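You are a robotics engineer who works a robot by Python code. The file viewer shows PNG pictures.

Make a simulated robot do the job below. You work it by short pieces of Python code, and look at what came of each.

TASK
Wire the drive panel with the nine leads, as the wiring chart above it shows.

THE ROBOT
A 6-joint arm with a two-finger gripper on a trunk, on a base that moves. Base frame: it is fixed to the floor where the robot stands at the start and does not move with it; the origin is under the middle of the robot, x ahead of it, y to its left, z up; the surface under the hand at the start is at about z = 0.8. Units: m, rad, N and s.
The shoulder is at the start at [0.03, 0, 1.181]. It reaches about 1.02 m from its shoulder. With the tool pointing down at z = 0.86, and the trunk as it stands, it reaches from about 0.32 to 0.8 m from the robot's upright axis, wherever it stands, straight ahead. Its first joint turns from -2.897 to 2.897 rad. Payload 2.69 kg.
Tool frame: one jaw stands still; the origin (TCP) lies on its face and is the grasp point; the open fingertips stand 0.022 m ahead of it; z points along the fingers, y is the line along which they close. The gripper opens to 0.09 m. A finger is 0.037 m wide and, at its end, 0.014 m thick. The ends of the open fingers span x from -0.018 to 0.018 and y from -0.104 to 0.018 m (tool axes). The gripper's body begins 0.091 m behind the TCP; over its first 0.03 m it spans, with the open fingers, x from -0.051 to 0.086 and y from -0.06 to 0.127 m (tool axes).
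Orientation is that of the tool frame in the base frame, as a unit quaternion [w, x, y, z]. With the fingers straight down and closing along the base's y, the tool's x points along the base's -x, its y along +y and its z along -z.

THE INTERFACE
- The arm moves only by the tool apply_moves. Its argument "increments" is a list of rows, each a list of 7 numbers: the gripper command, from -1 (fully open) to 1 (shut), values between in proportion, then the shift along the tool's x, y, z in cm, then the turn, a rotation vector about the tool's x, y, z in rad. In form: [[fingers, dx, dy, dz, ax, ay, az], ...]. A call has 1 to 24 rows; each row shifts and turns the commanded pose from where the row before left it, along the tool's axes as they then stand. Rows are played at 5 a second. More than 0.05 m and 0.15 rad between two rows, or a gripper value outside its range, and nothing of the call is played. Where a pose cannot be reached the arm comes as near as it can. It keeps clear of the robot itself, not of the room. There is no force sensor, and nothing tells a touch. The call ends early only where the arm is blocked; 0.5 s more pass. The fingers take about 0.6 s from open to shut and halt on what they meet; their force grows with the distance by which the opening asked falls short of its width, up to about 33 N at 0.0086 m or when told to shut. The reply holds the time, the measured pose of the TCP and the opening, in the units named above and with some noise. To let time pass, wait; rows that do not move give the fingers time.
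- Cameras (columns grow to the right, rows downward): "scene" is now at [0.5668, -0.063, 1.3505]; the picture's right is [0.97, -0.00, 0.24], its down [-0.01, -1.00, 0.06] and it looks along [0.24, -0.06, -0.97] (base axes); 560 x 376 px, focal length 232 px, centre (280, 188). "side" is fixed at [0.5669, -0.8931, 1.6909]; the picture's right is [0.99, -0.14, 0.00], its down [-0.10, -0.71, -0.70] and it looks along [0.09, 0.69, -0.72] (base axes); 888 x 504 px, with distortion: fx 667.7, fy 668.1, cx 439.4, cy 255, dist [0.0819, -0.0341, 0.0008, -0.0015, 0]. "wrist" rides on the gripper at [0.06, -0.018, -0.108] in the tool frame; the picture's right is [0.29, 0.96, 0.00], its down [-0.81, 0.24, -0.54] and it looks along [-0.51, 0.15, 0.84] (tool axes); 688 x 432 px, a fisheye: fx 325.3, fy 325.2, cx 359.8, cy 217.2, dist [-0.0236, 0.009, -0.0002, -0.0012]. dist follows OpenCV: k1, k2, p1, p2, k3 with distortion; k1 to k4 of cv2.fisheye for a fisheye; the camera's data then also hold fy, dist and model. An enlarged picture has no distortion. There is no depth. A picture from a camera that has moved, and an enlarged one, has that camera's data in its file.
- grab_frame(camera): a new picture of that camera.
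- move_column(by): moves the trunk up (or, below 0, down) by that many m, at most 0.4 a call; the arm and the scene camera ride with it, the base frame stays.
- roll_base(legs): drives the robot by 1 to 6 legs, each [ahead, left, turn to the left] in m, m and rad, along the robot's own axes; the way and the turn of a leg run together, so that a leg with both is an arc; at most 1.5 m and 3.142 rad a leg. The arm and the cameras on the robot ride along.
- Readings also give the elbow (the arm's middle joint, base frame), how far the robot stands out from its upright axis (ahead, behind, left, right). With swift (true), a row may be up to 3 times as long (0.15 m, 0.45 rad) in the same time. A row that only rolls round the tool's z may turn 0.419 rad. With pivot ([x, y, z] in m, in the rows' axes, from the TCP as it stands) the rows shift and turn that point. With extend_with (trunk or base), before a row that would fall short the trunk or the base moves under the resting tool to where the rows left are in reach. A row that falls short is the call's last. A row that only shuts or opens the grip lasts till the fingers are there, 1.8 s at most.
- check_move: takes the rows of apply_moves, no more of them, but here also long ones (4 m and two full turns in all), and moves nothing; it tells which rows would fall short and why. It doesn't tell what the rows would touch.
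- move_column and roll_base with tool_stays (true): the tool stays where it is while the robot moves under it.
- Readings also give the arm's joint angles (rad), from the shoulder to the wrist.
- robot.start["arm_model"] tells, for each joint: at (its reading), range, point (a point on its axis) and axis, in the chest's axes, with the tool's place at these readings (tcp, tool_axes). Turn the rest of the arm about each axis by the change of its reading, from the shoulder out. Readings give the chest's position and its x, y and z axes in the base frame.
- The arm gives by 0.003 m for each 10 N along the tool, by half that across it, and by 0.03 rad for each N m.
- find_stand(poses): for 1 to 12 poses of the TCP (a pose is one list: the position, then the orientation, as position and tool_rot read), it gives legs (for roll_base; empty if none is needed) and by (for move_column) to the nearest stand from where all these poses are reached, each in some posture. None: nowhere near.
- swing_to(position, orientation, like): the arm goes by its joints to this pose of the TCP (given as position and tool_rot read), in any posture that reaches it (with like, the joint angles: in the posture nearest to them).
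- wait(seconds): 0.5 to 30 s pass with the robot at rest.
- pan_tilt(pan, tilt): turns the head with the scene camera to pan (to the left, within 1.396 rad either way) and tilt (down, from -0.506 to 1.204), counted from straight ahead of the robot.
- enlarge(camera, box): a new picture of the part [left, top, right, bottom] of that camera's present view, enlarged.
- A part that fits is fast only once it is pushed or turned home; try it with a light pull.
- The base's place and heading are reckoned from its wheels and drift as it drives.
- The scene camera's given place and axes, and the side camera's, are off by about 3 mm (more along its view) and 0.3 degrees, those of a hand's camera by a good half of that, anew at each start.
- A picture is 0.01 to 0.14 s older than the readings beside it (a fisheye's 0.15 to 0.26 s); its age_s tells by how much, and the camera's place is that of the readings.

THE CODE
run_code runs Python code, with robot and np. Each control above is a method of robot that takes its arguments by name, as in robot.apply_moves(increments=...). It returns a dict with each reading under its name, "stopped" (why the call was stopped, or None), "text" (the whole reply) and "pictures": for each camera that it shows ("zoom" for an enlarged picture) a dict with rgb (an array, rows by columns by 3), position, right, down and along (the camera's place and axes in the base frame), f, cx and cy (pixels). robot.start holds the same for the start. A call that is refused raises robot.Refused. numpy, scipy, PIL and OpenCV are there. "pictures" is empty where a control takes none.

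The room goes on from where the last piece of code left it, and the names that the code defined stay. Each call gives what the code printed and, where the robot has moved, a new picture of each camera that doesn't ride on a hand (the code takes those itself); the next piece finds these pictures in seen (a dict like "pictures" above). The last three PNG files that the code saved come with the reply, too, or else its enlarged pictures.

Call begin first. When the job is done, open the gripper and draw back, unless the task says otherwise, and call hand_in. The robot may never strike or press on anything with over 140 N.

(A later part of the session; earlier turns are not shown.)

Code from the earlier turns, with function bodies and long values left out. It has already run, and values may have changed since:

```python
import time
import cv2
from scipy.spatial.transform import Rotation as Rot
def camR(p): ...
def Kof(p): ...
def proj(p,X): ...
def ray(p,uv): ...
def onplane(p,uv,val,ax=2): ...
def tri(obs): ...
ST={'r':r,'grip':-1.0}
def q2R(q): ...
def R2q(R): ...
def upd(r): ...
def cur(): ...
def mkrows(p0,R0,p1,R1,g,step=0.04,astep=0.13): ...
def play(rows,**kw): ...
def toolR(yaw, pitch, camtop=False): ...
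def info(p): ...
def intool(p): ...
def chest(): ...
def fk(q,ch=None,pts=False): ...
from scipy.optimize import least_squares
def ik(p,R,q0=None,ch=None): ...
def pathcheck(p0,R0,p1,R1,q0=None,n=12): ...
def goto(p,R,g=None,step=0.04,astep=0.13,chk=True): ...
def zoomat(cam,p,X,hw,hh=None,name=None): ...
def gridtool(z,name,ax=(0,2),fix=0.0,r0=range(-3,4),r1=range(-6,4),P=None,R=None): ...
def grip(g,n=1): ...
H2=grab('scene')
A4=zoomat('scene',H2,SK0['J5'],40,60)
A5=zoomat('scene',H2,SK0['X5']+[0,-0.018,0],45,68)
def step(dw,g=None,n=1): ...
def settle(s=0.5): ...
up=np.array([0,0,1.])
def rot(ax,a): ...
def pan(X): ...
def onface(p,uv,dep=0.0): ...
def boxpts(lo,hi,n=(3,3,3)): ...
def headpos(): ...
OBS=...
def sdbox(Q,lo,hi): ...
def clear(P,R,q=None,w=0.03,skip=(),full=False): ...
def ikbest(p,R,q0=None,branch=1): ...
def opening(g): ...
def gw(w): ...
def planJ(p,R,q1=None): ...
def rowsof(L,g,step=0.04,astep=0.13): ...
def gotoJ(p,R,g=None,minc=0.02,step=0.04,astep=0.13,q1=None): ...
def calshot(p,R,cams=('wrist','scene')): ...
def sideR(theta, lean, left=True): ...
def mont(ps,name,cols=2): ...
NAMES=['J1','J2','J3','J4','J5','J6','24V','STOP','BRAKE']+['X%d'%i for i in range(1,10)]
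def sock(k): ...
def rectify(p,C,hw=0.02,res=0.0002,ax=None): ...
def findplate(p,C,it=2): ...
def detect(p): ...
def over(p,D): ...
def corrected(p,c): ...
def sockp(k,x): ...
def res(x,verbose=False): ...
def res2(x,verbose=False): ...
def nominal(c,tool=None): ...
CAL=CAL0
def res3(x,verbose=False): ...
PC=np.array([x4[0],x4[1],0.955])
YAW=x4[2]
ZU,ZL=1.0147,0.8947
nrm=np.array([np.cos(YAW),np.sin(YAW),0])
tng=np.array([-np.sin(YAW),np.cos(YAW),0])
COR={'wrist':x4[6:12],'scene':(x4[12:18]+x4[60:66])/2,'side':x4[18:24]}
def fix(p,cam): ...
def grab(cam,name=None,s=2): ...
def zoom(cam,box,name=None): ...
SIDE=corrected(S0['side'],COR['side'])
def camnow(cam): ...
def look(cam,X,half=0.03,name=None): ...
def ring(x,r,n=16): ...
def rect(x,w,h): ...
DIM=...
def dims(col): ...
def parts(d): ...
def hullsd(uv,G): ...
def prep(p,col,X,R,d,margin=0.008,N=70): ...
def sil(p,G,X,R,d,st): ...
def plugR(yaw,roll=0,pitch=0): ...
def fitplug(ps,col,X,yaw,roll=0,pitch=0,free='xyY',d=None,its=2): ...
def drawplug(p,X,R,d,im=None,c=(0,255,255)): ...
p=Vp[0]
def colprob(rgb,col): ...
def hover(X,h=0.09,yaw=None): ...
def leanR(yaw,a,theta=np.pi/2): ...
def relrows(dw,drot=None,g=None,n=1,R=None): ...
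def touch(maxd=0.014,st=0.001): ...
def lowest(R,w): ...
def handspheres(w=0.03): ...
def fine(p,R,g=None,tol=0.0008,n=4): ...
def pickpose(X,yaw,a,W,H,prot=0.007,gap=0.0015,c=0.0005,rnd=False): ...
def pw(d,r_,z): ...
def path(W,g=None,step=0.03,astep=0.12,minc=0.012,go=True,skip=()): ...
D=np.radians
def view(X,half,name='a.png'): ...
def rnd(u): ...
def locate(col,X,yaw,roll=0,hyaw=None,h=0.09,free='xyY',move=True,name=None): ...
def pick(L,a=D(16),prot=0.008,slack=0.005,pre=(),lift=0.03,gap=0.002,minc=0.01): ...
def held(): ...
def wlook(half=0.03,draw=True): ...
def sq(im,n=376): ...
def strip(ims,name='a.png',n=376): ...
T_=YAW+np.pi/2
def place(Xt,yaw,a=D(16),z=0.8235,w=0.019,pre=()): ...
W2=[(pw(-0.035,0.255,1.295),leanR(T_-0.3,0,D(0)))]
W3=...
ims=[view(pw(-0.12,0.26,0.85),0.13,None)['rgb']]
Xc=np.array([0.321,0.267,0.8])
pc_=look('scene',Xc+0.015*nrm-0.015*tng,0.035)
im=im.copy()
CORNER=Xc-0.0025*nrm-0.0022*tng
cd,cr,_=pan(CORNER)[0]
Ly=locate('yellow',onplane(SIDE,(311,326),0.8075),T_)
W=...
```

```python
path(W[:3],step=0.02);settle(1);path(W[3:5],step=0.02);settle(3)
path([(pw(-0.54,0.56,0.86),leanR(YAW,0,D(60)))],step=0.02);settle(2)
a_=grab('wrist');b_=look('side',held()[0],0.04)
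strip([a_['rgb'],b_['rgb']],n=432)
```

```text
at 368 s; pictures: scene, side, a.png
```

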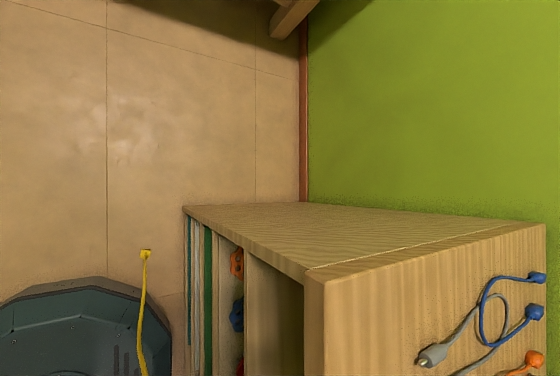

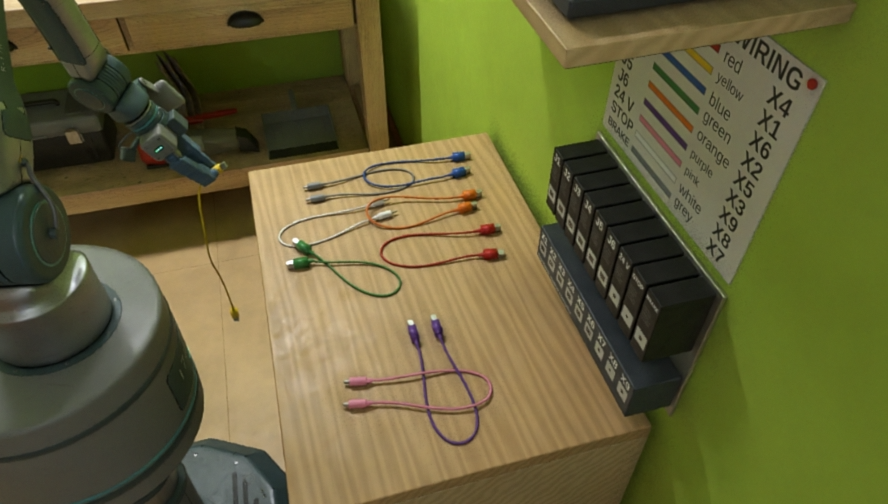

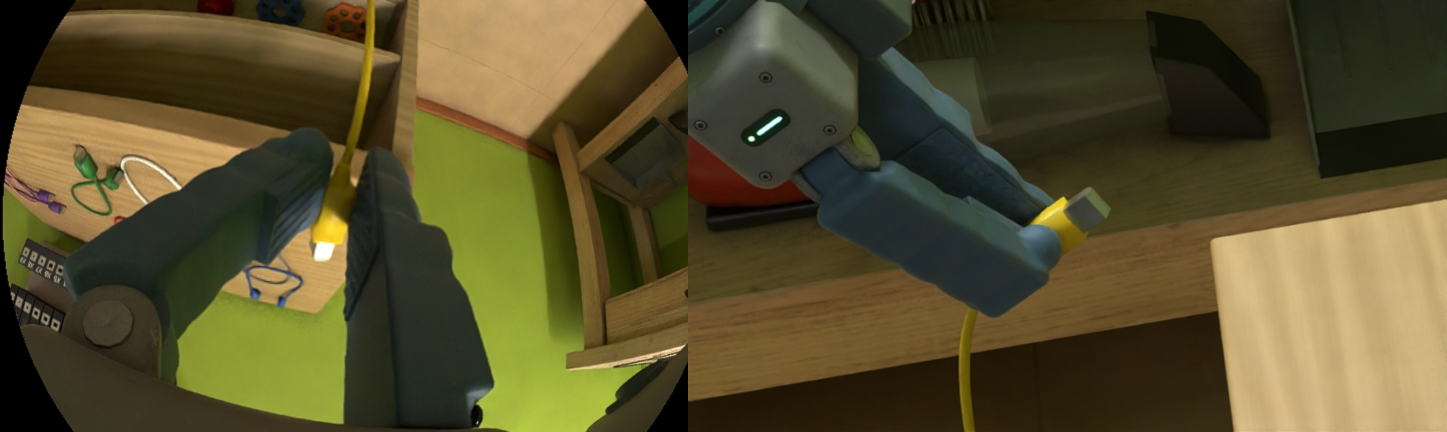

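```python
from scipy.optimize import minimize
from scipy.ndimage import map_coordinates
def raybox(O,E,lo,hi):
    Dv=E-O;Dv=np.where(np.abs(Dv)<1e-9,1e-9,Dv);t0=(np.array(lo)-O)/Dv;t1=(np.array(hi)-O)/Dv
    a=np.minimum(t0,t1).max(1);b=np.maximum(t0,t1).min(1);return (a<b)&(b>0)&(a<1)
def edgepts(d,cam,st=0.0008):
    # cam: camera place in the plug frame. returns points, tangents
    P=[];T=[]
    def seg(a,b):
        a=np.array(a,float);b=np.array(b,float);L=np.linalg.norm(b-a);n=max(2,int(L/st))
        for f in (np.arange(n)+.5)/n: P.append(a+(b-a)*f);T.append((b-a)/L)
    if 'H' in d:
        A=rect(0,d['W'],d['H']);B=rect(-d['L'],d['W'],d['H']);m0=rect(0,d['w'],d['h']);m1=rect(d['l']-.002,d['w'],d['h']);m2=rect(d['l'],d['w']-.004,d['h']-.004)
        for i in range(4):
            j=(i+1)%4
            for a,b in((A[i],A[j]),(B[i],B[j]),(A[i],B[i]),(m0[i],m1[i]),(m0[i],m0[j]),(m1[i],m1[j]),(m1[i],m2[i]),(m2[i],m2[j])): seg(a,b)
        P=np.array(P);T=np.array(T);e=0.0002
        hid=raybox(P,cam,[-d['L']+e,-d['W']/2+e,-d['H']/2+e],[-e,d['W']/2-e,d['H']/2-e])|raybox(P,cam,[-e,-d['w']/2+e,-d['h']/2+e],[d['l']-.002,d['w']/2-e,d['h']/2-e])|raybox(P,cam,[0,-d['w']/2+.002+e,-d['h']/2+.002+e],[d['l']-e,d['w']/2-.002-e,d['h']/2-.002-e])
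    else:
        c=np.array([0,cam[1],cam[2]]);c/=np.linalg.norm(c);s=np.cross([1,0,0],c);ex=np.array([1.,0,0]);r=d['w']/2
        for sg in(1,-1): seg(sg*s*d['W']/2,sg*s*d['W']/2-ex*d['L']);seg(sg*s*r,sg*s*r+ex*(d['l']-r));seg(sg*s*r,sg*s*r+ex*(d['l']-r))
        for x in(0,-d['L']):
            Rr=ring(x,d['W']/2,20)
            for i in range(20): seg(Rr[i],Rr[(i+1)%20])
        ce=ex*(d['l']-r);v=cam-ce;v/=np.linalg.norm(v);f=np.cross(s,v);f*=np.sign(f[0])
        A=[ce+r*(np.cos(a)*s+np.sin(a)*f) for a in np.linspace(0,np.pi,9)]
        for a,b in zip(A[:-1],A[1:]): seg(a,b)
        P=np.array(P);T=np.array(T);hid=np.zeros(len(P),bool);Dv=cam-P;Dv/=np.linalg.norm(Dv,axis=1)[:,None]
        for t in np.arange(0.0007,0.04,0.0007):
            Q=P+Dv*t;hid|=(Q[:,0]<-1e-4)&(Q[:,0]>-d['L']+1e-4)&(np.hypot(Q[:,1],Q[:,2])<d['W']/2-2e-4)
    return P[~hid],T[~hid]
def fingerhid(Xw,cam,tool,w):
    P,R=tool;O=(Xw-P)@R;E=(cam-P)@R
    h=raybox(O,E,[-.0178,0.0003,-.09],[.0178,.021,.0225])
    yc=-(w+0.009);zc=-0.083+np.sqrt(0.093**2-(0.048+yc)**2);Dv=E-O;Dv/=np.linalg.norm(Dv,axis=1)[:,None]
    for t in np.arange(0,0.05,0.001):
        Q=O+Dv*t;h|=np.sqrt((np.maximum(np.abs(Q[:,0])-.013,0))**2+(Q[:,1]-yc)**2+(Q[:,2]-zc)**2)<0.0098
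    an=np.arctan2(yc+0.048,zc+0.083);M=rot([1,0,0],-an);pv=np.array([0,-.048,-.083])
    h|=raybox((O-pv)@M,(E-pv)@M,[-.017,-.021,0],[.017,0.004,0.098])|raybox((O-pv)@M,(E-pv)@M,[-.017,0,0.055],[.017,0.009,0.093])
    return h
def grads(p,sig):
    key=('g',round(sig,2))
    if key not in p:
        f=np.log(p['rgb'].astype(np.float32)+12);f=cv2.GaussianBlur(f,(0,0),sig);m=f.mean(2,keepdims=True);f=m+(f-m)*2.5
        p[key]=(cv2.Sobel(f,cv2.CV_32F,1,0)*sig/8,cv2.Sobel(f,cv2.CV_32F,0,1)*sig/8)
    return p[key]
def edgefit(ps,col,X,R,w=0.012,dof=(1,1,1,1,1,1),sp=0.002,sa=0.12,starts=6,occl=True,xmin=-1,seed=0,faceq=None):
    d=dims(col);dof=np.array(dof,bool);rng=np.random.default_rng(seed)
    if 'H' not in d: dof[3]=False
    sc=np.array([.001]*3+[.06]*3)
    def pose(x,X,R): v=np.zeros(6);v[dof]=x;v*=sc;return X+R@v[:3],R@Rot.from_rotvec(v[3:]).as_matrix()
    def setup(X,R,smm):
        S=[]
        for p in ps:
            Pl,Tl=edgepts(d,R.T@(p['position']-X));k=Pl[:,0]>xmin
            if occl: k&=~fingerhid(X+Pl@R.T,p['position'],p['tool'],w)
            if faceq is not None: k&=(pan(X+Pl@R.T)[:,0]<faceq)
            Pl,Tl=Pl[k],Tl[k]
            if len(Pl)<5: continue
            a=proj(p,X+Pl@R.T);t=proj(p,X+(Pl+Tl*1e-4)@R.T)-a;wt=np.linalg.norm(t,axis=1);n=np.c_[t[:,1],-t[:,0]]/wt[:,None]
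            ppm=p['f']/np.linalg.norm(X-p['position'])/1000;S.append((p,Pl,n,wt/(ppm*0.1),grads(p,max(0.8,round(smm*ppm*2)/2))))
        return S
    def score(X,R,S):
        tot=0;ws=0
        for p,Pl,n,wt,(gx,gy) in S:
            uv=(proj(p,X+Pl@R.T)-.5).astype(np.float32)[None]
            a=cv2.remap(gx,uv[...,0],uv[...,1],cv2.INTER_LINEAR)[0];b=cv2.remap(gy,uv[...,0],uv[...,1],cv2.INTER_LINEAR)[0]
            g=np.linalg.norm(a*n[:,:1]+b*n[:,1:],axis=1);tot+=(wt*np.sqrt(g/(g+0.25))).sum();ws+=wt.sum()
        return tot/ws
    best=[];S1=setup(X,R,0.7);n=dof.sum()
    for s in range(starts):
        x0=np.zeros(n) if s==0 else (rng.normal(size=6)*np.array([sp]*3+[sa]*3)/sc)[dof]*0.6
        o=minimize(lambda x:-score(*pose(x,X,R),S1),x0,method='Nelder-Mead',options=dict(initial_simplex=x0+np.r_[np.zeros((1,n)),np.eye(n)],maxfev=220,xatol=0.05,fatol=1e-4))
        X1,R1=pose(o.x,X,R);S2=setup(X1,R1,0.22)
        o=minimize(lambda x:-score(*pose(x,X1,R1),S2),np.zeros(n),method='Nelder-Mead',options=dict(initial_simplex=np.r_[np.zeros((1,n)),np.eye(n)*.4],maxfev=300,xatol=0.02,fatol=1e-5))
        best.append((o.fun,)+pose(o.x,X1,R1))
    best.sort(key=lambda t:t[0]);return best[0][1],best[0][2],-best[0][0]
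def drawedges(p,col,X,R,w=0.012,occl=True,half=0.024,n=376,extra=None):
    d=dims(col);uv=proj(p,X-0.002*R[:,0])[0];hp=half*p['f']/np.linalg.norm(X-p['position']);s=n/(2*hp)
    A=np.array([[s,0,n/2-s*uv[0]+.5*s-.5],[0,s,n/2-s*uv[1]+.5*s-.5]]);im=cv2.warpAffine(p['rgb'],A,(n,n),flags=cv2.INTER_CUBIC)
    m=im.mean();im=(255*(im/255.)**(min(1,np.log(0.42)/np.log(max(m,5)/255)))).astype(np.uint8)
    Pl,_=edgepts(d,R.T@(p['position']-X),0.0012)
    if occl: Pl=Pl[~fingerhid(X+Pl@R.T,p['position'],p['tool'],w)]
    for pts,c in [(X+Pl@R.T,(0,255,255))]+([(extra,(255,0,255))] if extra is not None else []):
        if len(pts):
            for u in (proj(p,pts)-uv)*s+n/2-.5: cv2.circle(im,(int(u[0]*8),int(u[1]*8)),6,c,-1,cv2.LINE_AA,3)
    return im
def inhand(X,R,tool=None):
    P,Q=tool or cur();x=Q.T@(X-P);M=Q.T@R;e=M[:,0]
    return dict(front=np.round(x*1000,1),psi=round(np.degrees(np.arctan2(-e[0],e[2])),1),skew=round(np.degrees(np.arcsin(e[1])),1),roll=round(np.degrees(np.arcsin(M[1,2])),1))
def measure(cams=('wrist','side'),name='a.png',ps=None,**kw):
    X,R=held();col=ST['hold']['col'];w=ST['r']['opening']
    ps=ps or [look(c,X,0.03) for c in cams];t0=time.time()
    X,R,s=edgefit(ps,col,X,R,w,**kw);P,Q=cur();ST['hold'].update(X=Q.T@(X-P),R=Q.T@R);ST['ps']=ps
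    print('in hand',inhand(X,R),'score',round(s,3),'t',round(time.time()-t0,1))
    ims=[drawedges(p,col,X,R,w) for p in ps]
    if name: strip(ims,name)
    return ims
print(inhand(*held()))
ST['hold']['X']+=[0,0.002,0]
measure();
```

```text
{'front': array([-26. , -10.3,  11.6]), 'psi': np.float64(90.0), 'skew': np.float64(-0.0), 'roll': np.float64(16.0)}
in hand {'front': array([-28.6,  -8.1,  14.8]), 'psi': np.float64(89.5), 'skew': np.float64(-0.3), 'roll': np.float64(15.2)} score 0.628 t 2.0
at 368 s; pictures: a.png
```

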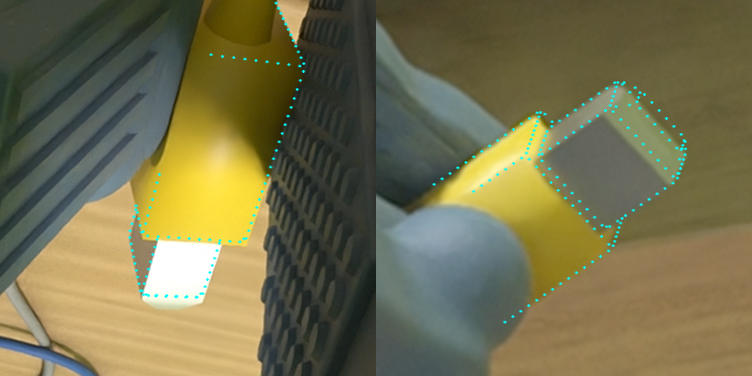

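```python
Rv_=toolR(YAW,np.pi/2);Aw=pw(cd+0.004,cr+0.0018,0.824);Pp=Aw-Rv_@[0,0,0.005]
path([(pw(-0.52,0.612,0.88),leanR(YAW,0,D(75))),(Pp+[0,0,0.03],Rv_)],step=0.015);settle(1)
print(fine(Pp+[0,0,0.003],Rv_,n=3));step([0,0,-0.006]);settle()
r=grip(gw(0.0113),2);print('open',r['opening'])
for i in range(9):
    r0=step([0,0,-0.0018]);r=settle();P,R=cur();A=pan(P+R@[0,0,0.005])[0]
    print(i,np.round((A-[cd,cr,0.8])*1000,1),r['opening'],np.round(Rot.from_matrix(Rv_.T@R).as_rotvec(),3),r0['stopped'])
    if A[2]<0.8085: break
a_=look('wrist',held()[0],0.035);strip([a_['rgb']])
```

```text
[ 0.0016 -0.0018 -0.0013]
open 0.0127
0 [ 3.   1.5 17.9] 0.0127 [ 0.003 -0.008 -0.007] None
1 [ 3.6  1.5 17.9] 0.0127 [ 0.003 -0.008 -0.007] None
2 [ 3.1  1.3 16.5] 0.0127 [ 0.003 -0.008 -0.007] None
3 [ 3.7  2.  16.6] 0.0127 [ 0.003 -0.008 -0.007] None
4 [ 3.2  1.7 12.1] 0.0125 [ 0.003 -0.008 -0.007] None
5 [ 4.3  2.  11.5] 0.0123 [ 0.005 -0.008 -0.007] None
6 [ 4.1  1.6 10.3] 0.0124 [ 0.005 -0.008 -0.007] None
7 [3.1 2.  8.7] 0.0124 [ 0.005 -0.008 -0.007] None
8 [3.1 1.9 8.6] 0.0124 [ 0.005 -0.008 -0.007] None
at 387 s; pictures: scene, side, a.png
```

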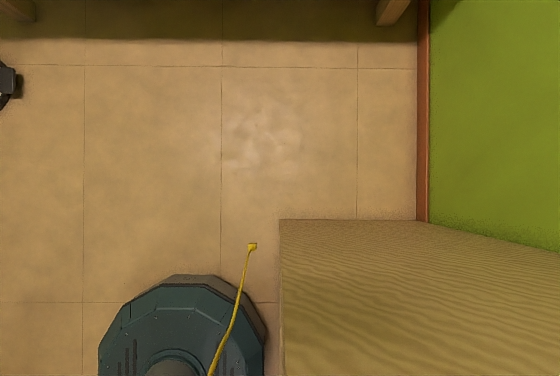

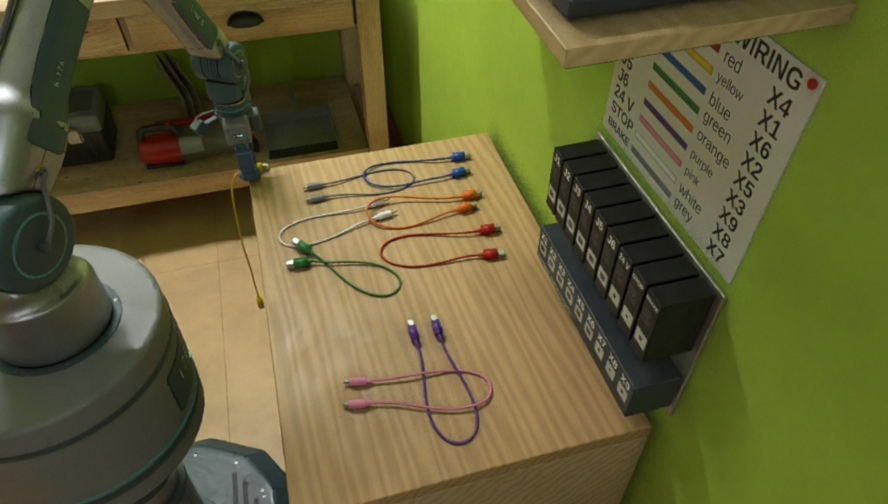

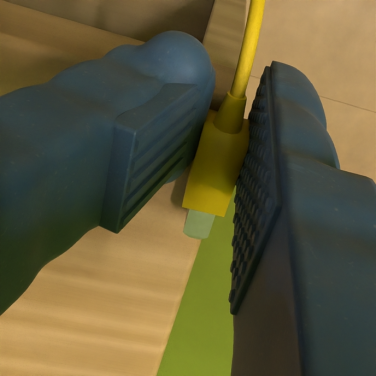

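```python
grip(1,1);step([0,0,0.03],n=3)
ST['hold'].update(X=np.array([-0.027,-0.0063,0.0061]),R=np.array([[-1,0,0],[0,1,0],[0,0,-1.]]).T)
Rh_=toolR(YAW,D(55))
path([(pw(cd-0.06,0.60,0.85),toolR(YAW,D(70))),(pw(cd-0.055,0.54,0.78),Rh_)],step=0.012);settle(1.5)
p=grab('wrist');im,ok,g=rectify(p,pw(cd,0.54,0.78),0.06,0.0003)
im=im.copy()
for k in range(-5,6): im[200+int(k*100/3),:25 if k else 60]=(255,0,0)
ims=measure(name=None);strip(ims+[im]);print(ST['r']['opening'])
```

```text
Traceback (most recent call last):
  File "code56", line 4, in <module>
    path([(pw(cd-0.06,0.60,0.85),toolR(YAW,D(70))),(pw(cd-0.055,0.54,0.78),Rh_)],step=0.012);settle(1.5)
    ~~~~^^^^^^^^^^^^^^^^^^^^^^^^^^^^^^^^^^^^^^^^^^^^^^^^^^^^^^^^^^^^^^^^^^^^^^^^^^^^^^^^^^^^
  File "code39", line 10, in path
    if e>0.001 or np.abs(q2-q).max()>0.7: raise Exception(f'path fails near {pan(Pi)} q {q2} e {e:.4f}')
                                          ^^^^^^^^^^^^^^^^^^^^^^^^^^^^^^^^^^^^^^^^^^^^^^^^^^^^^^^^^^^^^^
Exception: path fails near [[-0.5224  0.54    0.78  ]] q [-1.363   0.8343  0.      2.2343 -1.6667  0.596   3.002 ] e 0.0037
at 389 s; pictures: scene, side
```

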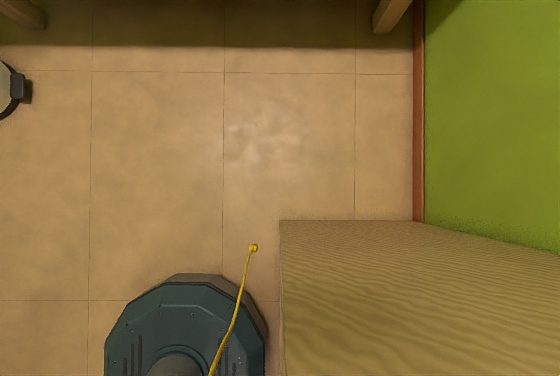

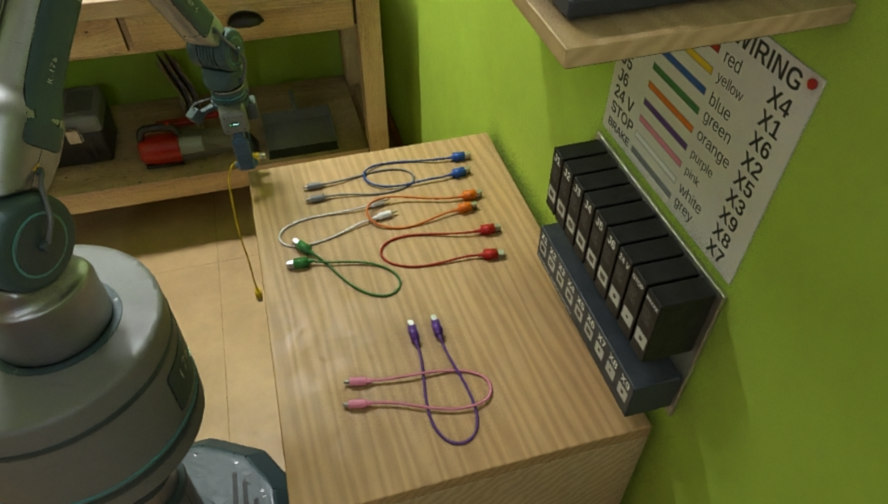

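```python
Rh_=toolR(YAW+0.1,D(62))
W=[(pw(cd-0.06,0.60,0.85),toolR(YAW,D(72))),(pw(cd-0.05,0.56,0.80),Rh_)]
print(path(W+[(pw(cd-0.05,0.56,0.75),Rh_),(pw(cd-0.022,0.56,0.75),Rh_)],go=False))
path(W,step=0.012);settle(1.5)
p=grab('wrist');im,ok,g=rectify(p,pw(cd,0.55,0.78),0.06,0.0003)
im=im.copy()
for k in range(-5,6): im[200+int(k*100/3),:25 if k else 60]=(255,0,0)
ims=measure(name=None);strip(ims+[im]);print(ST['r']['opening'])
```

```text
(array([-1.2299,  0.8881,  0.    ,  2.1581, -1.8482,  0.4539,  2.9522]), (('fixed', 'table'), -0.0267), np.float64(0.3998561171996431))
Traceback (most recent call last):
  File "code57", line 4, in <module>
    path(W,step=0.012);settle(1.5)
    ~~~~^^^^^^^^^^^^^^
  File "code39", line 15, in path
    if worst[1]<min(minc,c0-0.002): raise Exception(f'clearance {worst}')
                                    ^^^^^^^^^^^^^^^^^^^^^^^^^^^^^^^^^^^^^
Exception: clearance (('fixed', 'table'), 0.0013)
at 389 s; pictures: none, as the robot has not moved
```

```python
OBS['table']=([cd,-0.175,0.0],[0.075,cr,0.8])
path(W,step=0.012);settle(1.5)
p=grab('wrist');im,ok,g=rectify(p,pw(cd,0.55,0.78),0.06,0.0003)
im=im.copy()
for k in range(-5,6): im[200+int(k*100/3),:25 if k else 60]=(255,0,0)
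ims=measure(name=None);strip(ims+[im]);print(ST['r']['opening'])
```

```text
in hand {'front': array([-26.6,  -5.7,   8.4]), 'psi': np.float64(85.5), 'skew': np.float64(0.6), 'roll': np.float64(2.7)} score 0.618 t 2.1
0.0115
at 394 s; pictures: scene, side, a.png
```

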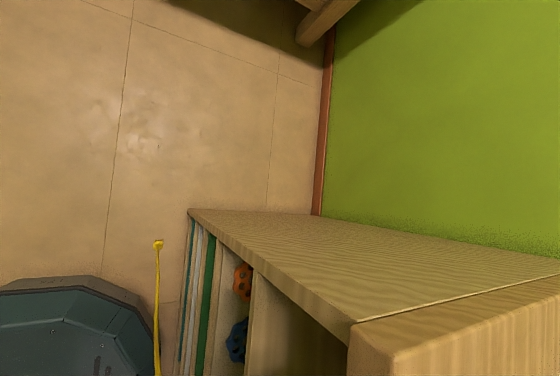

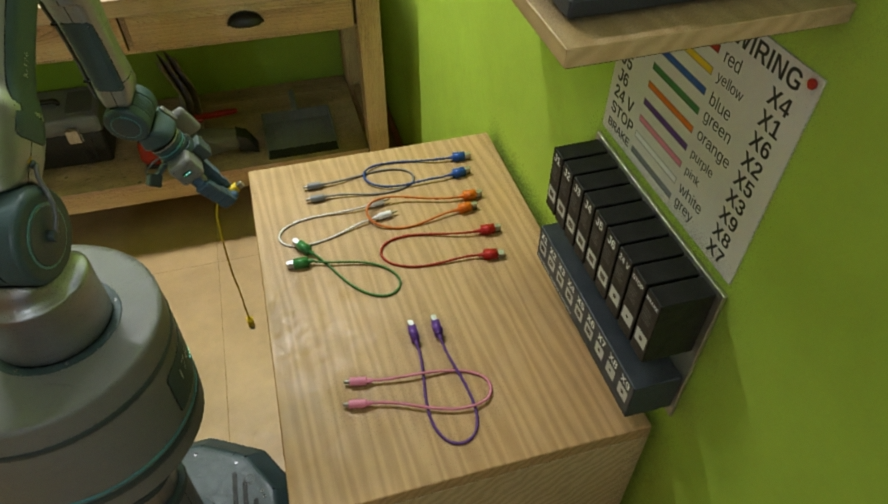

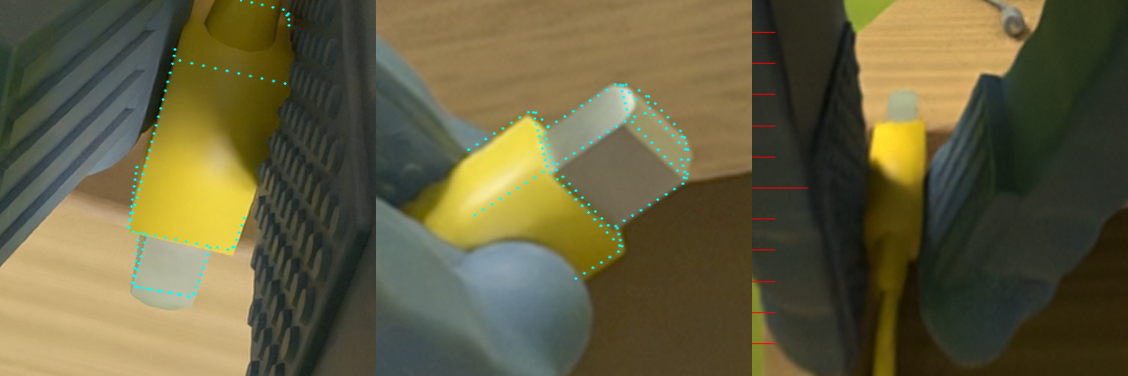

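```python
DIM['sq']['l']=0.0134
hs=fix(seen['scene'],'scene')
def onrow(p,uv,r_):
    d=ray(p,uv);o=p['position'];return o+d*((r_-(o-PC)@tng)/(d@tng))
print(pan(onrow(hs,(391,349),cr)),pan(onrow(hs,(355,321),cr)),pan(onrow(hs,(500,270),cr)),pan(onface(hs,(349,346),cd)))
z=zoom('scene',[300,280,444,376],'a.png')
```

```text
[[-0.4636  0.6104  0.7945]] [[-0.461   0.6104  0.7709]] [[-0.1898  0.6104  0.7419]] [[-0.4674  0.6004  0.7739]]
at 394 s; pictures: a.png
```

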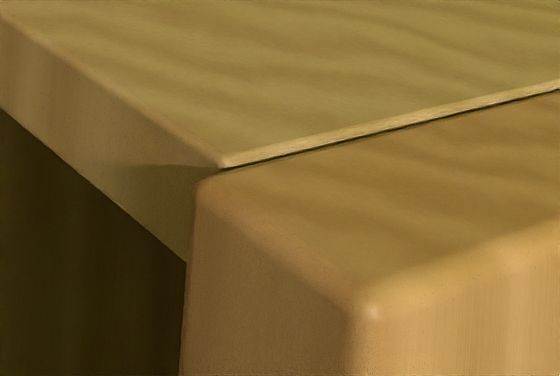

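```python
print(pan(onface(z,(185,250),cd)),pan(onface(z,(352,360),cd)))
P0=pw(cd-0.05,0.56,0.755)
path([(P0,Rh_)],step=0.012);settle();fine(P0,Rh_,n=2)
grip(gw(0.008),2)
for i in range(5):
    r=step(nrm*0.0051);settle();print('in',np.round((pan(cur()[0])[0]-[cd,0.56,0.755])*1000,1),r['stopped'])
ims=[wlook(0.035)[1]]
for i in range(7):
    r=step([0,0,0.0022]);settle();print('up',np.round((pan(cur()[0])[0]-[cd,0.56,0.755])*1000,1),r['stopped'],ST['r']['opening'])
ims.append(wlook(0.035)[1])
step([0,0,-0.003]);grip(1,1);step(-nrm*0.03,n=3);settle()
def slant(psi):
    h=ST['hold'];c=np.array([-0.007,h['X'][1],0.0052]);e=h['R'][:,0];p0=np.arctan2(-e[0],e[2]);M=rot([0,1,0],p0-psi);h['X']=c+M@(h['X']-c);h['R']=M@h['R']
slant(D(68));step([0,0,0.05],n=3);settle()
ims+=measure(name=None);strip(ims,n=340)
```

```text
[[-0.4674  0.601   0.7728]] [[-0.4674  0.6036  0.7975]]
in [-43.5  -0.3  -1.3] None
in [-40.   -0.1   1.1] None
in [-34.4   1.   -0.3] None
in [-29.5   0.2  -0.4] None
in [-24.7  -0.7  -0.4] None
up [-24.3   0.1   2.3] None 0.0121
up [-22.5   0.1   3.9] None 0.0121
up [-22.5  -0.3   7.4] None 0.0121
up [-23.7  -0.1   9.6] None 0.0121
up [-21.9   1.2   9.8] None 0.0121
up [-22.1   1.2  12.6] None 0.0121
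up [-23.2   0.6  16.4] None 0.0121
in hand {'front': array([-22.8,  -5.7,  20.7]), 'psi': np.float64(58.5), 'skew': np.float64(-0.4), 'roll': np.float64(2.3)} score 0.638 t 2.1
at 418 s; pictures: scene, side, a.png
```

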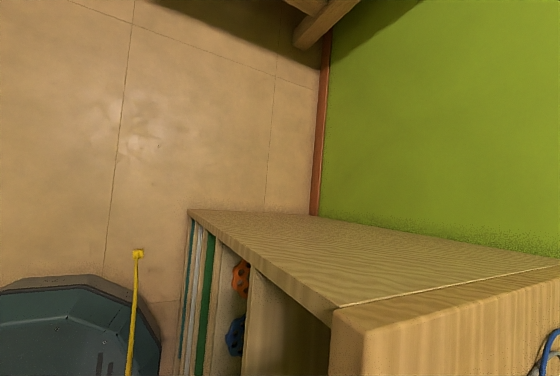

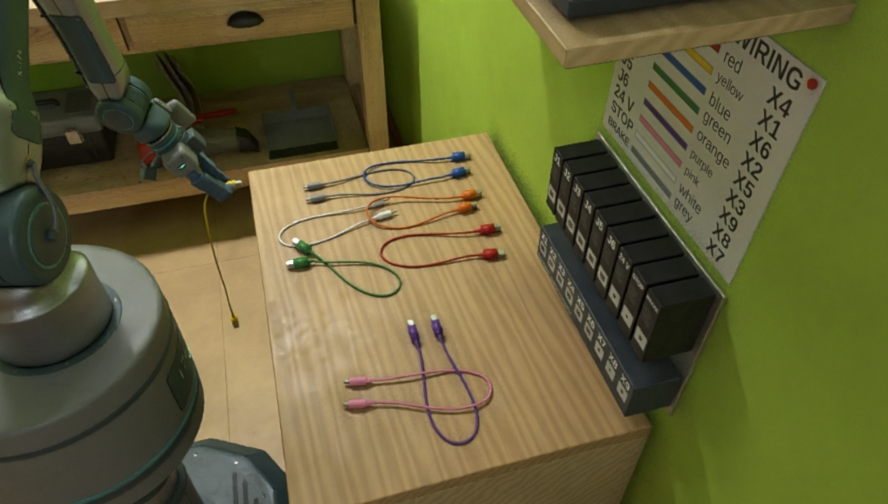

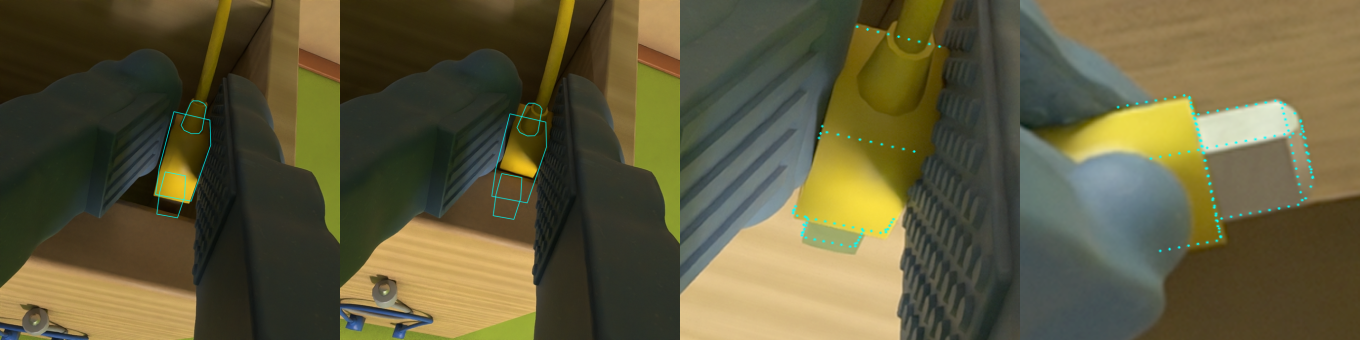

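```python
RT=np.c_[nrm,up,-tng]
def toolfor(Xf,Rt=None):
    Rt=RT if Rt is None else Rt
    h=ST['hold'];R=Rt@h['R'].T;return np.array(Xf)-R@h['X'],R
def lean(a): return rot(nrm,-a)@RT     # a=90 deg: hand above the plug
ST['hold']['X']=np.array([-0.0228,-0.006,0.0195]);e=np.array([-np.sin(D(60)),0,np.cos(D(60))]);ST['hold']['R']=np.c_[e,[0,1,0],np.cross(e,[0,1,0])]
print(toolfor(sock('X1'),lean(D(90)))[1][:,2])
def carryW(k,pr,pd=-0.405):
    r_=pan(sock(k))[0,1]
    W1=[toolfor(pw(cd-0.03,0.57,1.0),lean(D(90))),toolfor(pw(cd-0.02,0.57,1.27),lean(D(90)))]
    W2=[toolfor(pw(-0.36,0.40,1.28),rot(up,0.3)@lean(D(80))),toolfor(pw(pd+0.09,pr,1.27),rot(up,0.2)@lean(D(35)))]
    f=lambda t:pr+(r_-pr)*t
    W3=[toolfor(pw(pd+0.09,pr,1.235),rot(up,0.2)@lean(D(35))),toolfor(pw(pd+0.15,f(.2),1.205),rot(up,0.1)@lean(D(30))),toolfor(pw(pd+0.24,f(.5),1.12),lean(D(20))),toolfor(pw(pd+0.31,f(.8),0.99),lean(D(10))),toolfor(pw(-0.055,r_,ZL+0.01),RT)]
    return W1,W2,W3
W1,W2,W3=carryW('X1',0.19)
print(path(W1+W2+W3,go=False))
P,R=toolfor(sock('X1'));print(ikbest(P,R),clear(P,R,ikbest(P,R),0.012,full=True))
```

```text
[ 0.4951  0.0695 -0.866 ]
(array([ 0.3917,  1.1602,  0.    ,  1.5342,  1.6857,  1.5181, -1.1238]), (('fixed', 'table'), 0.0443), np.float64(0.47121618342059324))
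[ 0.3583  1.2592  0.      1.3031  1.706   1.4852 -0.9945] [(('fixed', 'low'), 0.0029), (('tip', 'low'), 0.0101), (('heel', 'low'), 0.0127), (('mov', 'low'), 0.0189), (('dark', 'low'), 0.0308), (('wrist', 'table'), 0.0357)]
at 418 s; pictures: none, as the robot has not moved
```

```python
path(W1,step=0.025);path(W2,step=0.018);r=upd(robot.pan_tilt(pan=-0.45,tilt=0.35));settle(4)
path(W3,step=0.011);settle(1)
for c in CAL[1::2]:
    q=corrected(c,COR['scene']);print([np.round(findplate(q,sock(k))[1],1).tolist() for k in list(c['D'])[:3] if findplate(q,sock(k))])
q=corrected(CAL[7],COR['scene']);im,ok,g=rectify(q,sock('J2'),0.015,0.00005)
q=corrected(H2,COR['scene']);q2=corrected(A5,COR['scene']);im2,ok,g=rectify(corrected(A4,COR['scene']),sock('J5'),0.015,0.00005)
pw_=grab('wrist');strip([im2,pw_['rgb']],n=601)
```

```text
[[24.6, 22.4], [24.2, 22.2], [24.6, 22.4]]
[[24.8, 22.6], [24.6, 22.4], [24.6, 22.4]]
[[24.6, 22.8], [24.6, 22.6], [24.4, 22.6]]
[[24.2, 22.0], [24.0, 21.8], [23.8, 21.8]]
[[24.2, 22.2], [23.8, 22.2], [23.8, 22.0]]
[[24.2, 22.2], [24.0, 22.2], [24.0, 22.2]]
at 447 s; pictures: scene, side, a.png
```

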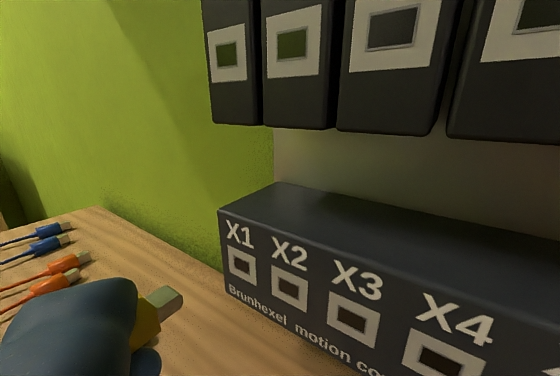

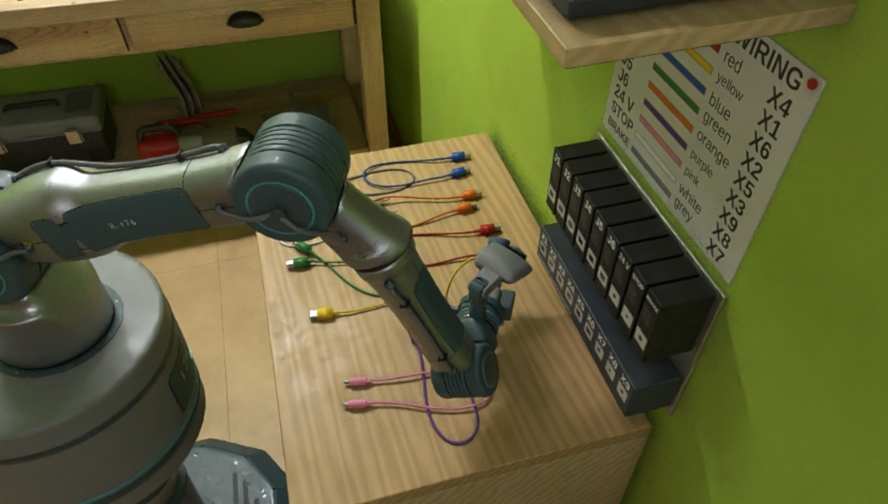

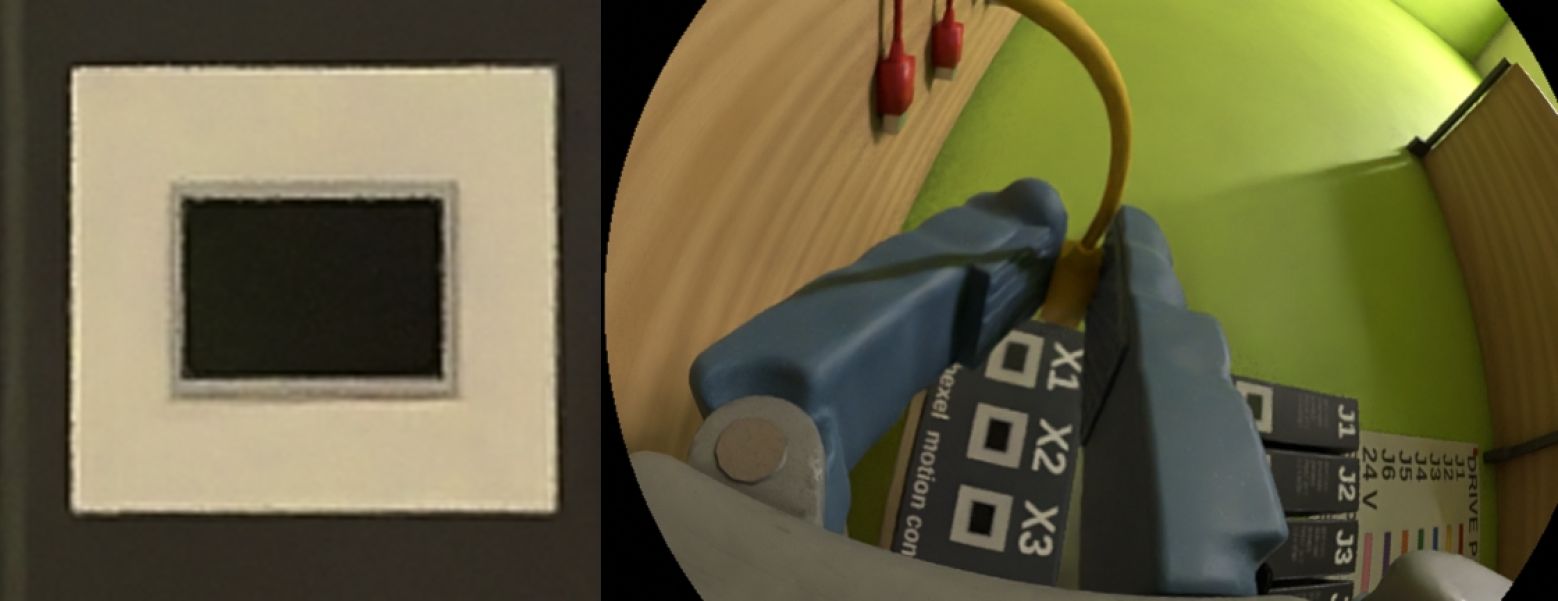

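```python
PLUGGED={}
HOLE={k:('r',.0128,.0089) for k in NAMES}
for k in('24V','BRAKE','X7','X9'): HOLE[k]=('c',.0064)
for k in('STOP','X8'): HOLE[k]=('c',.0044)
def outline(k,hole=True,plate=True,st=0.001):
    C=sock(k);P=[];T=[]
    def rc(w,h):
        for s in(1,-1):
            for a in np.arange(-w/2+st/2,w/2,st): P.append(C+tng*a+up*s*h/2);T.append(tng)
            for a in np.arange(-h/2+st/2,h/2,st): P.append(C+up*a+tng*s*w/2);T.append(up)
    if plate: rc(.024,.022)
    if hole:
        H=HOLE[k]
        if H[0]=='r': rc(H[1],H[2])
        else:
            for a in np.arange(16)*np.pi/8: P.append(C+(tng*np.cos(a)+up*np.sin(a))*H[1]/2);T.append(-tng*np.sin(a)+up*np.cos(a))
    return np.array(P),np.array(T)
def regcam(p,verbose=True):
    P=[];T=[];N=[]
    for k in NAMES:
        a,b=outline(k,False);P.append(a);T.append(b);N.append(a-sock(k))
    P,T,N=map(np.concatenate,(P,T,N));H,W=p['rgb'].shape[:2];uv=proj(p,P);cam=p['position']
    ok=(uv[:,0]>12)&(uv[:,0]<W-12)&(uv[:,1]>12)&(uv[:,1]<H-12)&((P-cam)@camR(p)[2]>0.02)
    ok&=~fingerhid(P+(cam-P)*0.0,cam,p['tool'],ST['r']['opening'])
    B=list(PLUGGED.values())+([held()] if ST.get('hold') else [])
    for X,R in B: ok&=~raybox((P-X)@R,(cam-X)@R,[-.036,-.008,-.009],[.014,.008,.009])
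    P,T,N=P[ok],T[ok],N[ok];N=N-T*(N*T).sum(1)[:,None];N/=np.linalg.norm(N,axis=1)[:,None]
    g=cv2.GaussianBlur(p['rgb'].astype(np.float32).mean(2),(0,0),0.8);q=p;x=np.zeros(6)
    for rng_ in(0.003,0.0012):
        o=np.linspace(-rng_,rng_,61);S=P[:,None]+N[:,None]*o[None,:,None];u=(proj(q,S.reshape(-1,3))-.5).astype(np.float32).reshape(len(P),61,2)
        v=cv2.remap(g,u[...,0],u[...,1],cv2.INTER_LINEAR);dv=-(v[:,4:]-v[:,:-4]);j=dv.argmax(1);i=np.arange(len(P))
        hi=v[i,np.maximum(j-4,0)];lo=v[i,np.minimum(j+8,60)];good=(hi>1.35*lo+3)&(j>1)&(j<55)
        wv=np.maximum(dv-0.6*dv.max(1,keepdims=True),0)*(np.abs(np.arange(57)[None]-j[:,None])<8);jj=(wv*np.arange(57)).sum(1)/(wv.sum(1)+1e-9)+2
        M=proj(q,P+N*(-rng_+jj*rng_/30)[:,None])[good];Pg=P[good];t=proj(q,Pg+T[good]*1e-4)-proj(q,Pg);n=np.c_[t[:,1],-t[:,0]];n/=np.linalg.norm(n,axis=1)[:,None]
        sc=np.linalg.norm(Pg-cam,axis=1)/p['f']
        f=lambda x:np.r_[((proj(corrected(p,x),Pg)-M)*n).sum(1)*sc/0.0002,x[:3]/0.0008*2,x[3:]/0.003*2]
        s=least_squares(f,x,loss='cauchy',x_scale=0.001);x=s.x;q=corrected(p,x)
    if verbose: print('reg',p['cam'],good.sum(),np.round(x*1000,1),'med',round(np.median(np.abs(s.fun))*0.2,2))
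    # the tool rides with the camera
    if p['cam']!='side':
        dR=camR(q).T@camR(p);q['tool']=(q['position']+dR@(p['tool'][0]-p['position']),dR@p['tool'][1])
    return q
def relsock(k,X,R):
    d=dims(ST['hold']['col']);tip=X+R[:,0]*d['l'];s=sock(k);e=R[:,0]
    f=lambda v:np.round(np.array([v@nrm,v@tng,v[2]])*1000,1)
    o=dict(tip=f(tip-s),front=f(X-s),yaw=round(np.degrees(np.arcsin(e@tng)),1),pitch=round(np.degrees(np.arcsin(e[2])),1))
    if 'H' in d: o['roll']=round(np.degrees(np.arcsin(R[2,2])*-np.sign(R[:,2]@tng)),1)
    return {a:(b.tolist() if hasattr(b,'tolist') else b) for a,b in o.items()}
def gauge(k,cams=('wrist','scene'),name='a.png',half=0.04,inside=False,**kw):
    X,R=held();col=ST['hold']['col'];w=ST['r']['opening']
    C=(X+sock(k))/2
    ps=[regcam(look(c,C,half if c!='side' else 0.02)) for c in cams]
    X,R,s=edgefit(ps,col,X,R,w,faceq=-0.0003 if inside else None,**kw);P,Q=cur();ST['hold'].update(X=Q.T@(X-P),R=Q.T@R);ST['ps']=ps;ST['meas']=(X,R)
    print('hand',inhand(X,R),'score',round(s,3));print(k,relsock(k,X,R))
    ims=[drawedges(p,col,X,R,w,extra=outline(k,True,True,0.002)[0]) for p in ps]
    if name: strip(ims,name)
    return ims
P,R=toolfor(sock('X1')-nrm*0.020);path([(P,R)],step=0.01);settle();print(fine(P,R,n=3))
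gauge('X1',('wrist','scene','side'));
```

```text
[ 0.0004  0.0005 -0.0008]
reg wrist 152 [ 0.2 -0.  -1.   7.7  0.6  0.8] med 0.04
reg scene 149 [-1.1  0.7  0.   0.9 -0.9 -1. ] med 0.03
reg side 403 [-0.1  4.9  0.1  4.4  0.1 -3.2] med 0.05
hand {'front': array([-21.2,  -6.5,  18.5]), 'psi': np.float64(60.8), 'skew': np.float64(-0.3), 'roll': np.float64(0.7)} score 0.56
X1 {'tip': [-8.9, -0.6, 0.3], 'front': [-22.3, -0.5, 0.4], 'yaw': -0.7, 'pitch': -0.1, 'roll': 1.0}
at 452 s; pictures: scene, side, a.png
```

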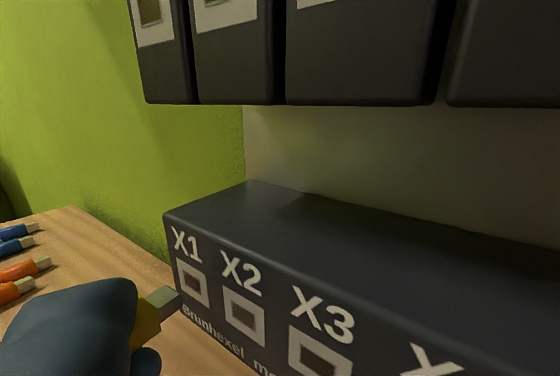

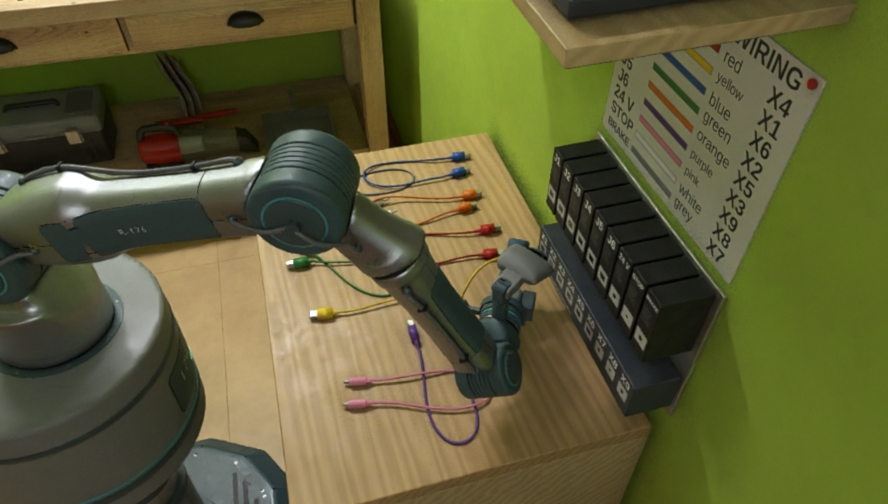

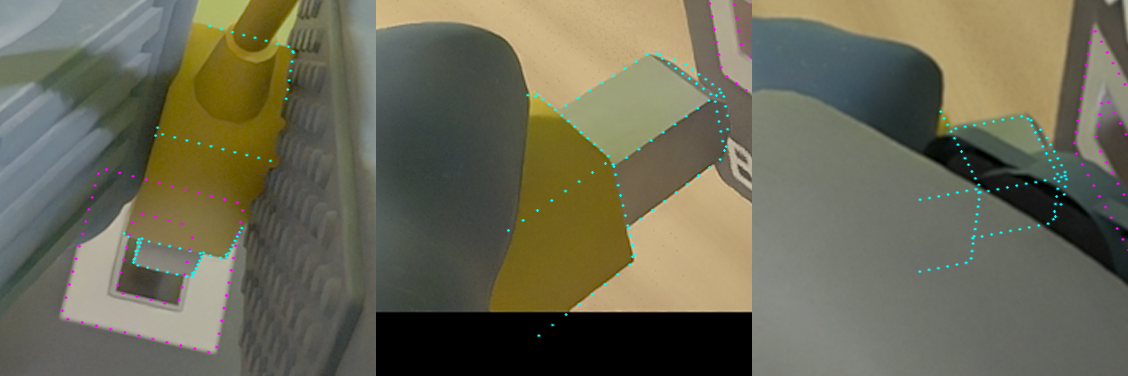

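```python
def align(k,standoff=None,Rt=None):
    X,R=ST['meas'];P,Q=cur();d=dims(ST['hold']['col'])
    e=R[:,0];rv=np.cross(e,nrm)
    if 'H' in d: rv=rv+nrm*(-np.arcsin(R[2,2])*np.sign(np.cross(nrm,R[:,2])[2]))
    dR=Rot.from_rotvec(rv).as_matrix();tip=X+e*d['l'];tgt=sock(k)+nrm*((tip-sock(k))@nrm if standoff is None else -standoff)
    P1=tgt+dR@(P-tip);play(mkrows(P,Q,P1,dR@Q,ST['grip'],0.006,0.04));settle()
    ST['ref']=(P1,(tgt-sock(k))@nrm)   # commanded TCP and the tip depth that goes with it
def push(total,st=0.002,maxlag=0.004):
    P1,dep=ST['ref'];n=int(np.ceil(abs(total)/st))
    for i in range(n):
        r=step(nrm*total/n);settle();P1=P1+nrm*total/n;dep+=total/n;e=cur()[0]-P1;ST['ref']=(P1,dep)
        print(f'cmd tip {dep*1000:.1f} got {(dep+e@nrm)*1000:.1f} lat {e@tng*1000:.1f} z {e[2]*1000:.1f} open {ST["r"]["opening"]}',r['stopped'] or '')
        if r['stopped']: ST['ref']=(cur()[0],dep+e@nrm);break
        if total>0 and -e@nrm>maxlag: break
_rc=regcam
import inspect
align('X1',0.002);push(0.0155)
gauge('X1',inside=True,starts=3);
```

```text
cmd tip -0.1 got 1.4 lat -1.0 z 1.5 open 0.0117 
cmd tip 1.9 got 2.7 lat -1.1 z 0.1 open 0.0117 
cmd tip 3.8 got 5.2 lat 0.1 z 1.2 open 0.0117 
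cmd tip 5.8 got 6.4 lat 0.5 z -0.3 open 0.0117 
cmd tip 7.7 got 6.5 lat -0.2 z -0.2 open 0.0117 
cmd tip 9.6 got 8.9 lat 0.1 z 0.6 open 0.0117 
cmd tip 11.6 got 9.2 lat -0.1 z -0.8 open 0.0117 
cmd tip 13.5 got 10.8 lat -1.2 z 1.2 open 0.0117 
reg wrist 136 [-0.6 -0.  -0.4  6.4 -0.2  1.3] med 0.05
reg scene 76 [-0.7  0.5 -0.1 -0.7 -1.3 -0.4] med 0.03
hand {'front': array([-21.5,  -7.2,  19.4]), 'psi': np.float64(61.7), 'skew': np.float64(0.5), 'roll': np.float64(-0.6)} score 0.652
X1 {'tip': [11.5, -0.6, 0.3], 'front': [-1.9, -0.4, 0.3], 'yaw': -0.8, 'pitch': 0.3, 'roll': -1.5}
at 461 s; pictures: scene, side, a.png
```

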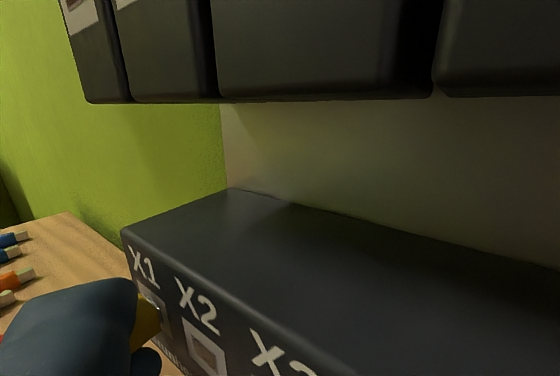

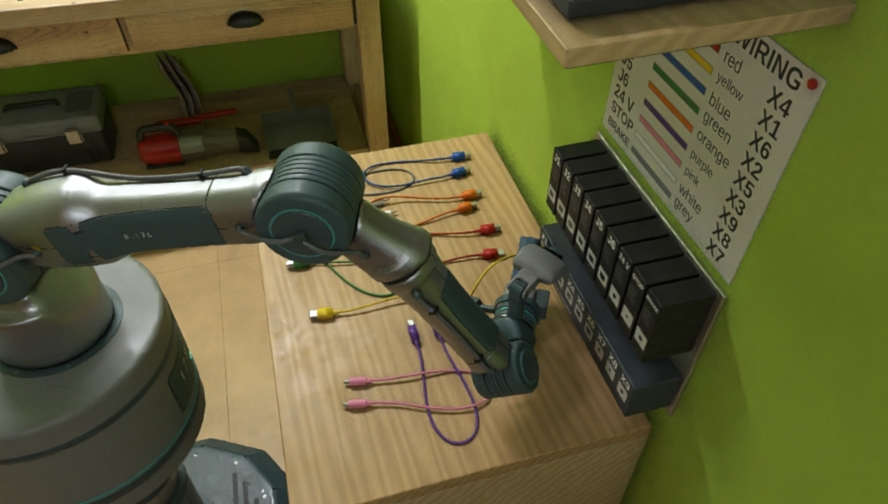

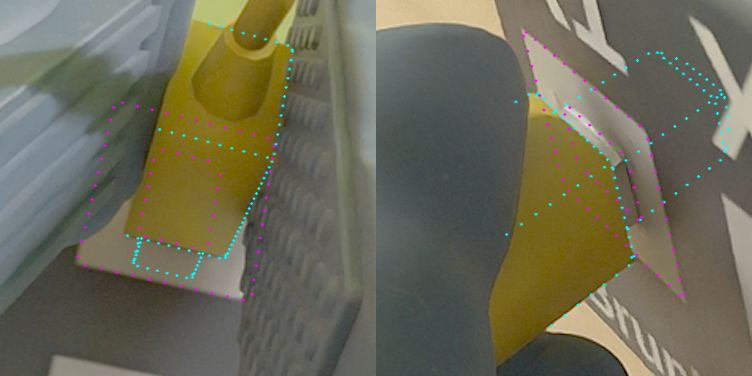

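```python
push(0.0045,st=0.0015,maxlag=0.006)
gauge('X1',inside=True,starts=2);
```

```text
cmd tip 15.0 got 12.4 lat -1.0 z 0.5 open 0.0117 
cmd tip 16.5 got 12.5 lat -0.1 z -0.3 open 0.0117 
cmd tip 18.0 got 12.7 lat -0.2 z -0.3 open 0.0117 
reg wrist 117 [-0.2 -0.1 -0.4  0.3 -0.1  1.2] med 0.03
reg scene 61 [-0.6  0.4 -0.2 -0.6 -2.6 -0.3] med 0.02
hand {'front': array([-22. ,  -5.8,  18.5]), 'psi': np.float64(60.8), 'skew': np.float64(-0.2), 'roll': np.float64(-2.6)} score 0.561
X1 {'tip': [13.4, -0.4, 0.2], 'front': [-0.0, -0.4, 0.3], 'yaw': 0.3, 'pitch': -0.3, 'roll': -3.4}
at 464 s; pictures: scene, side, a.png
```

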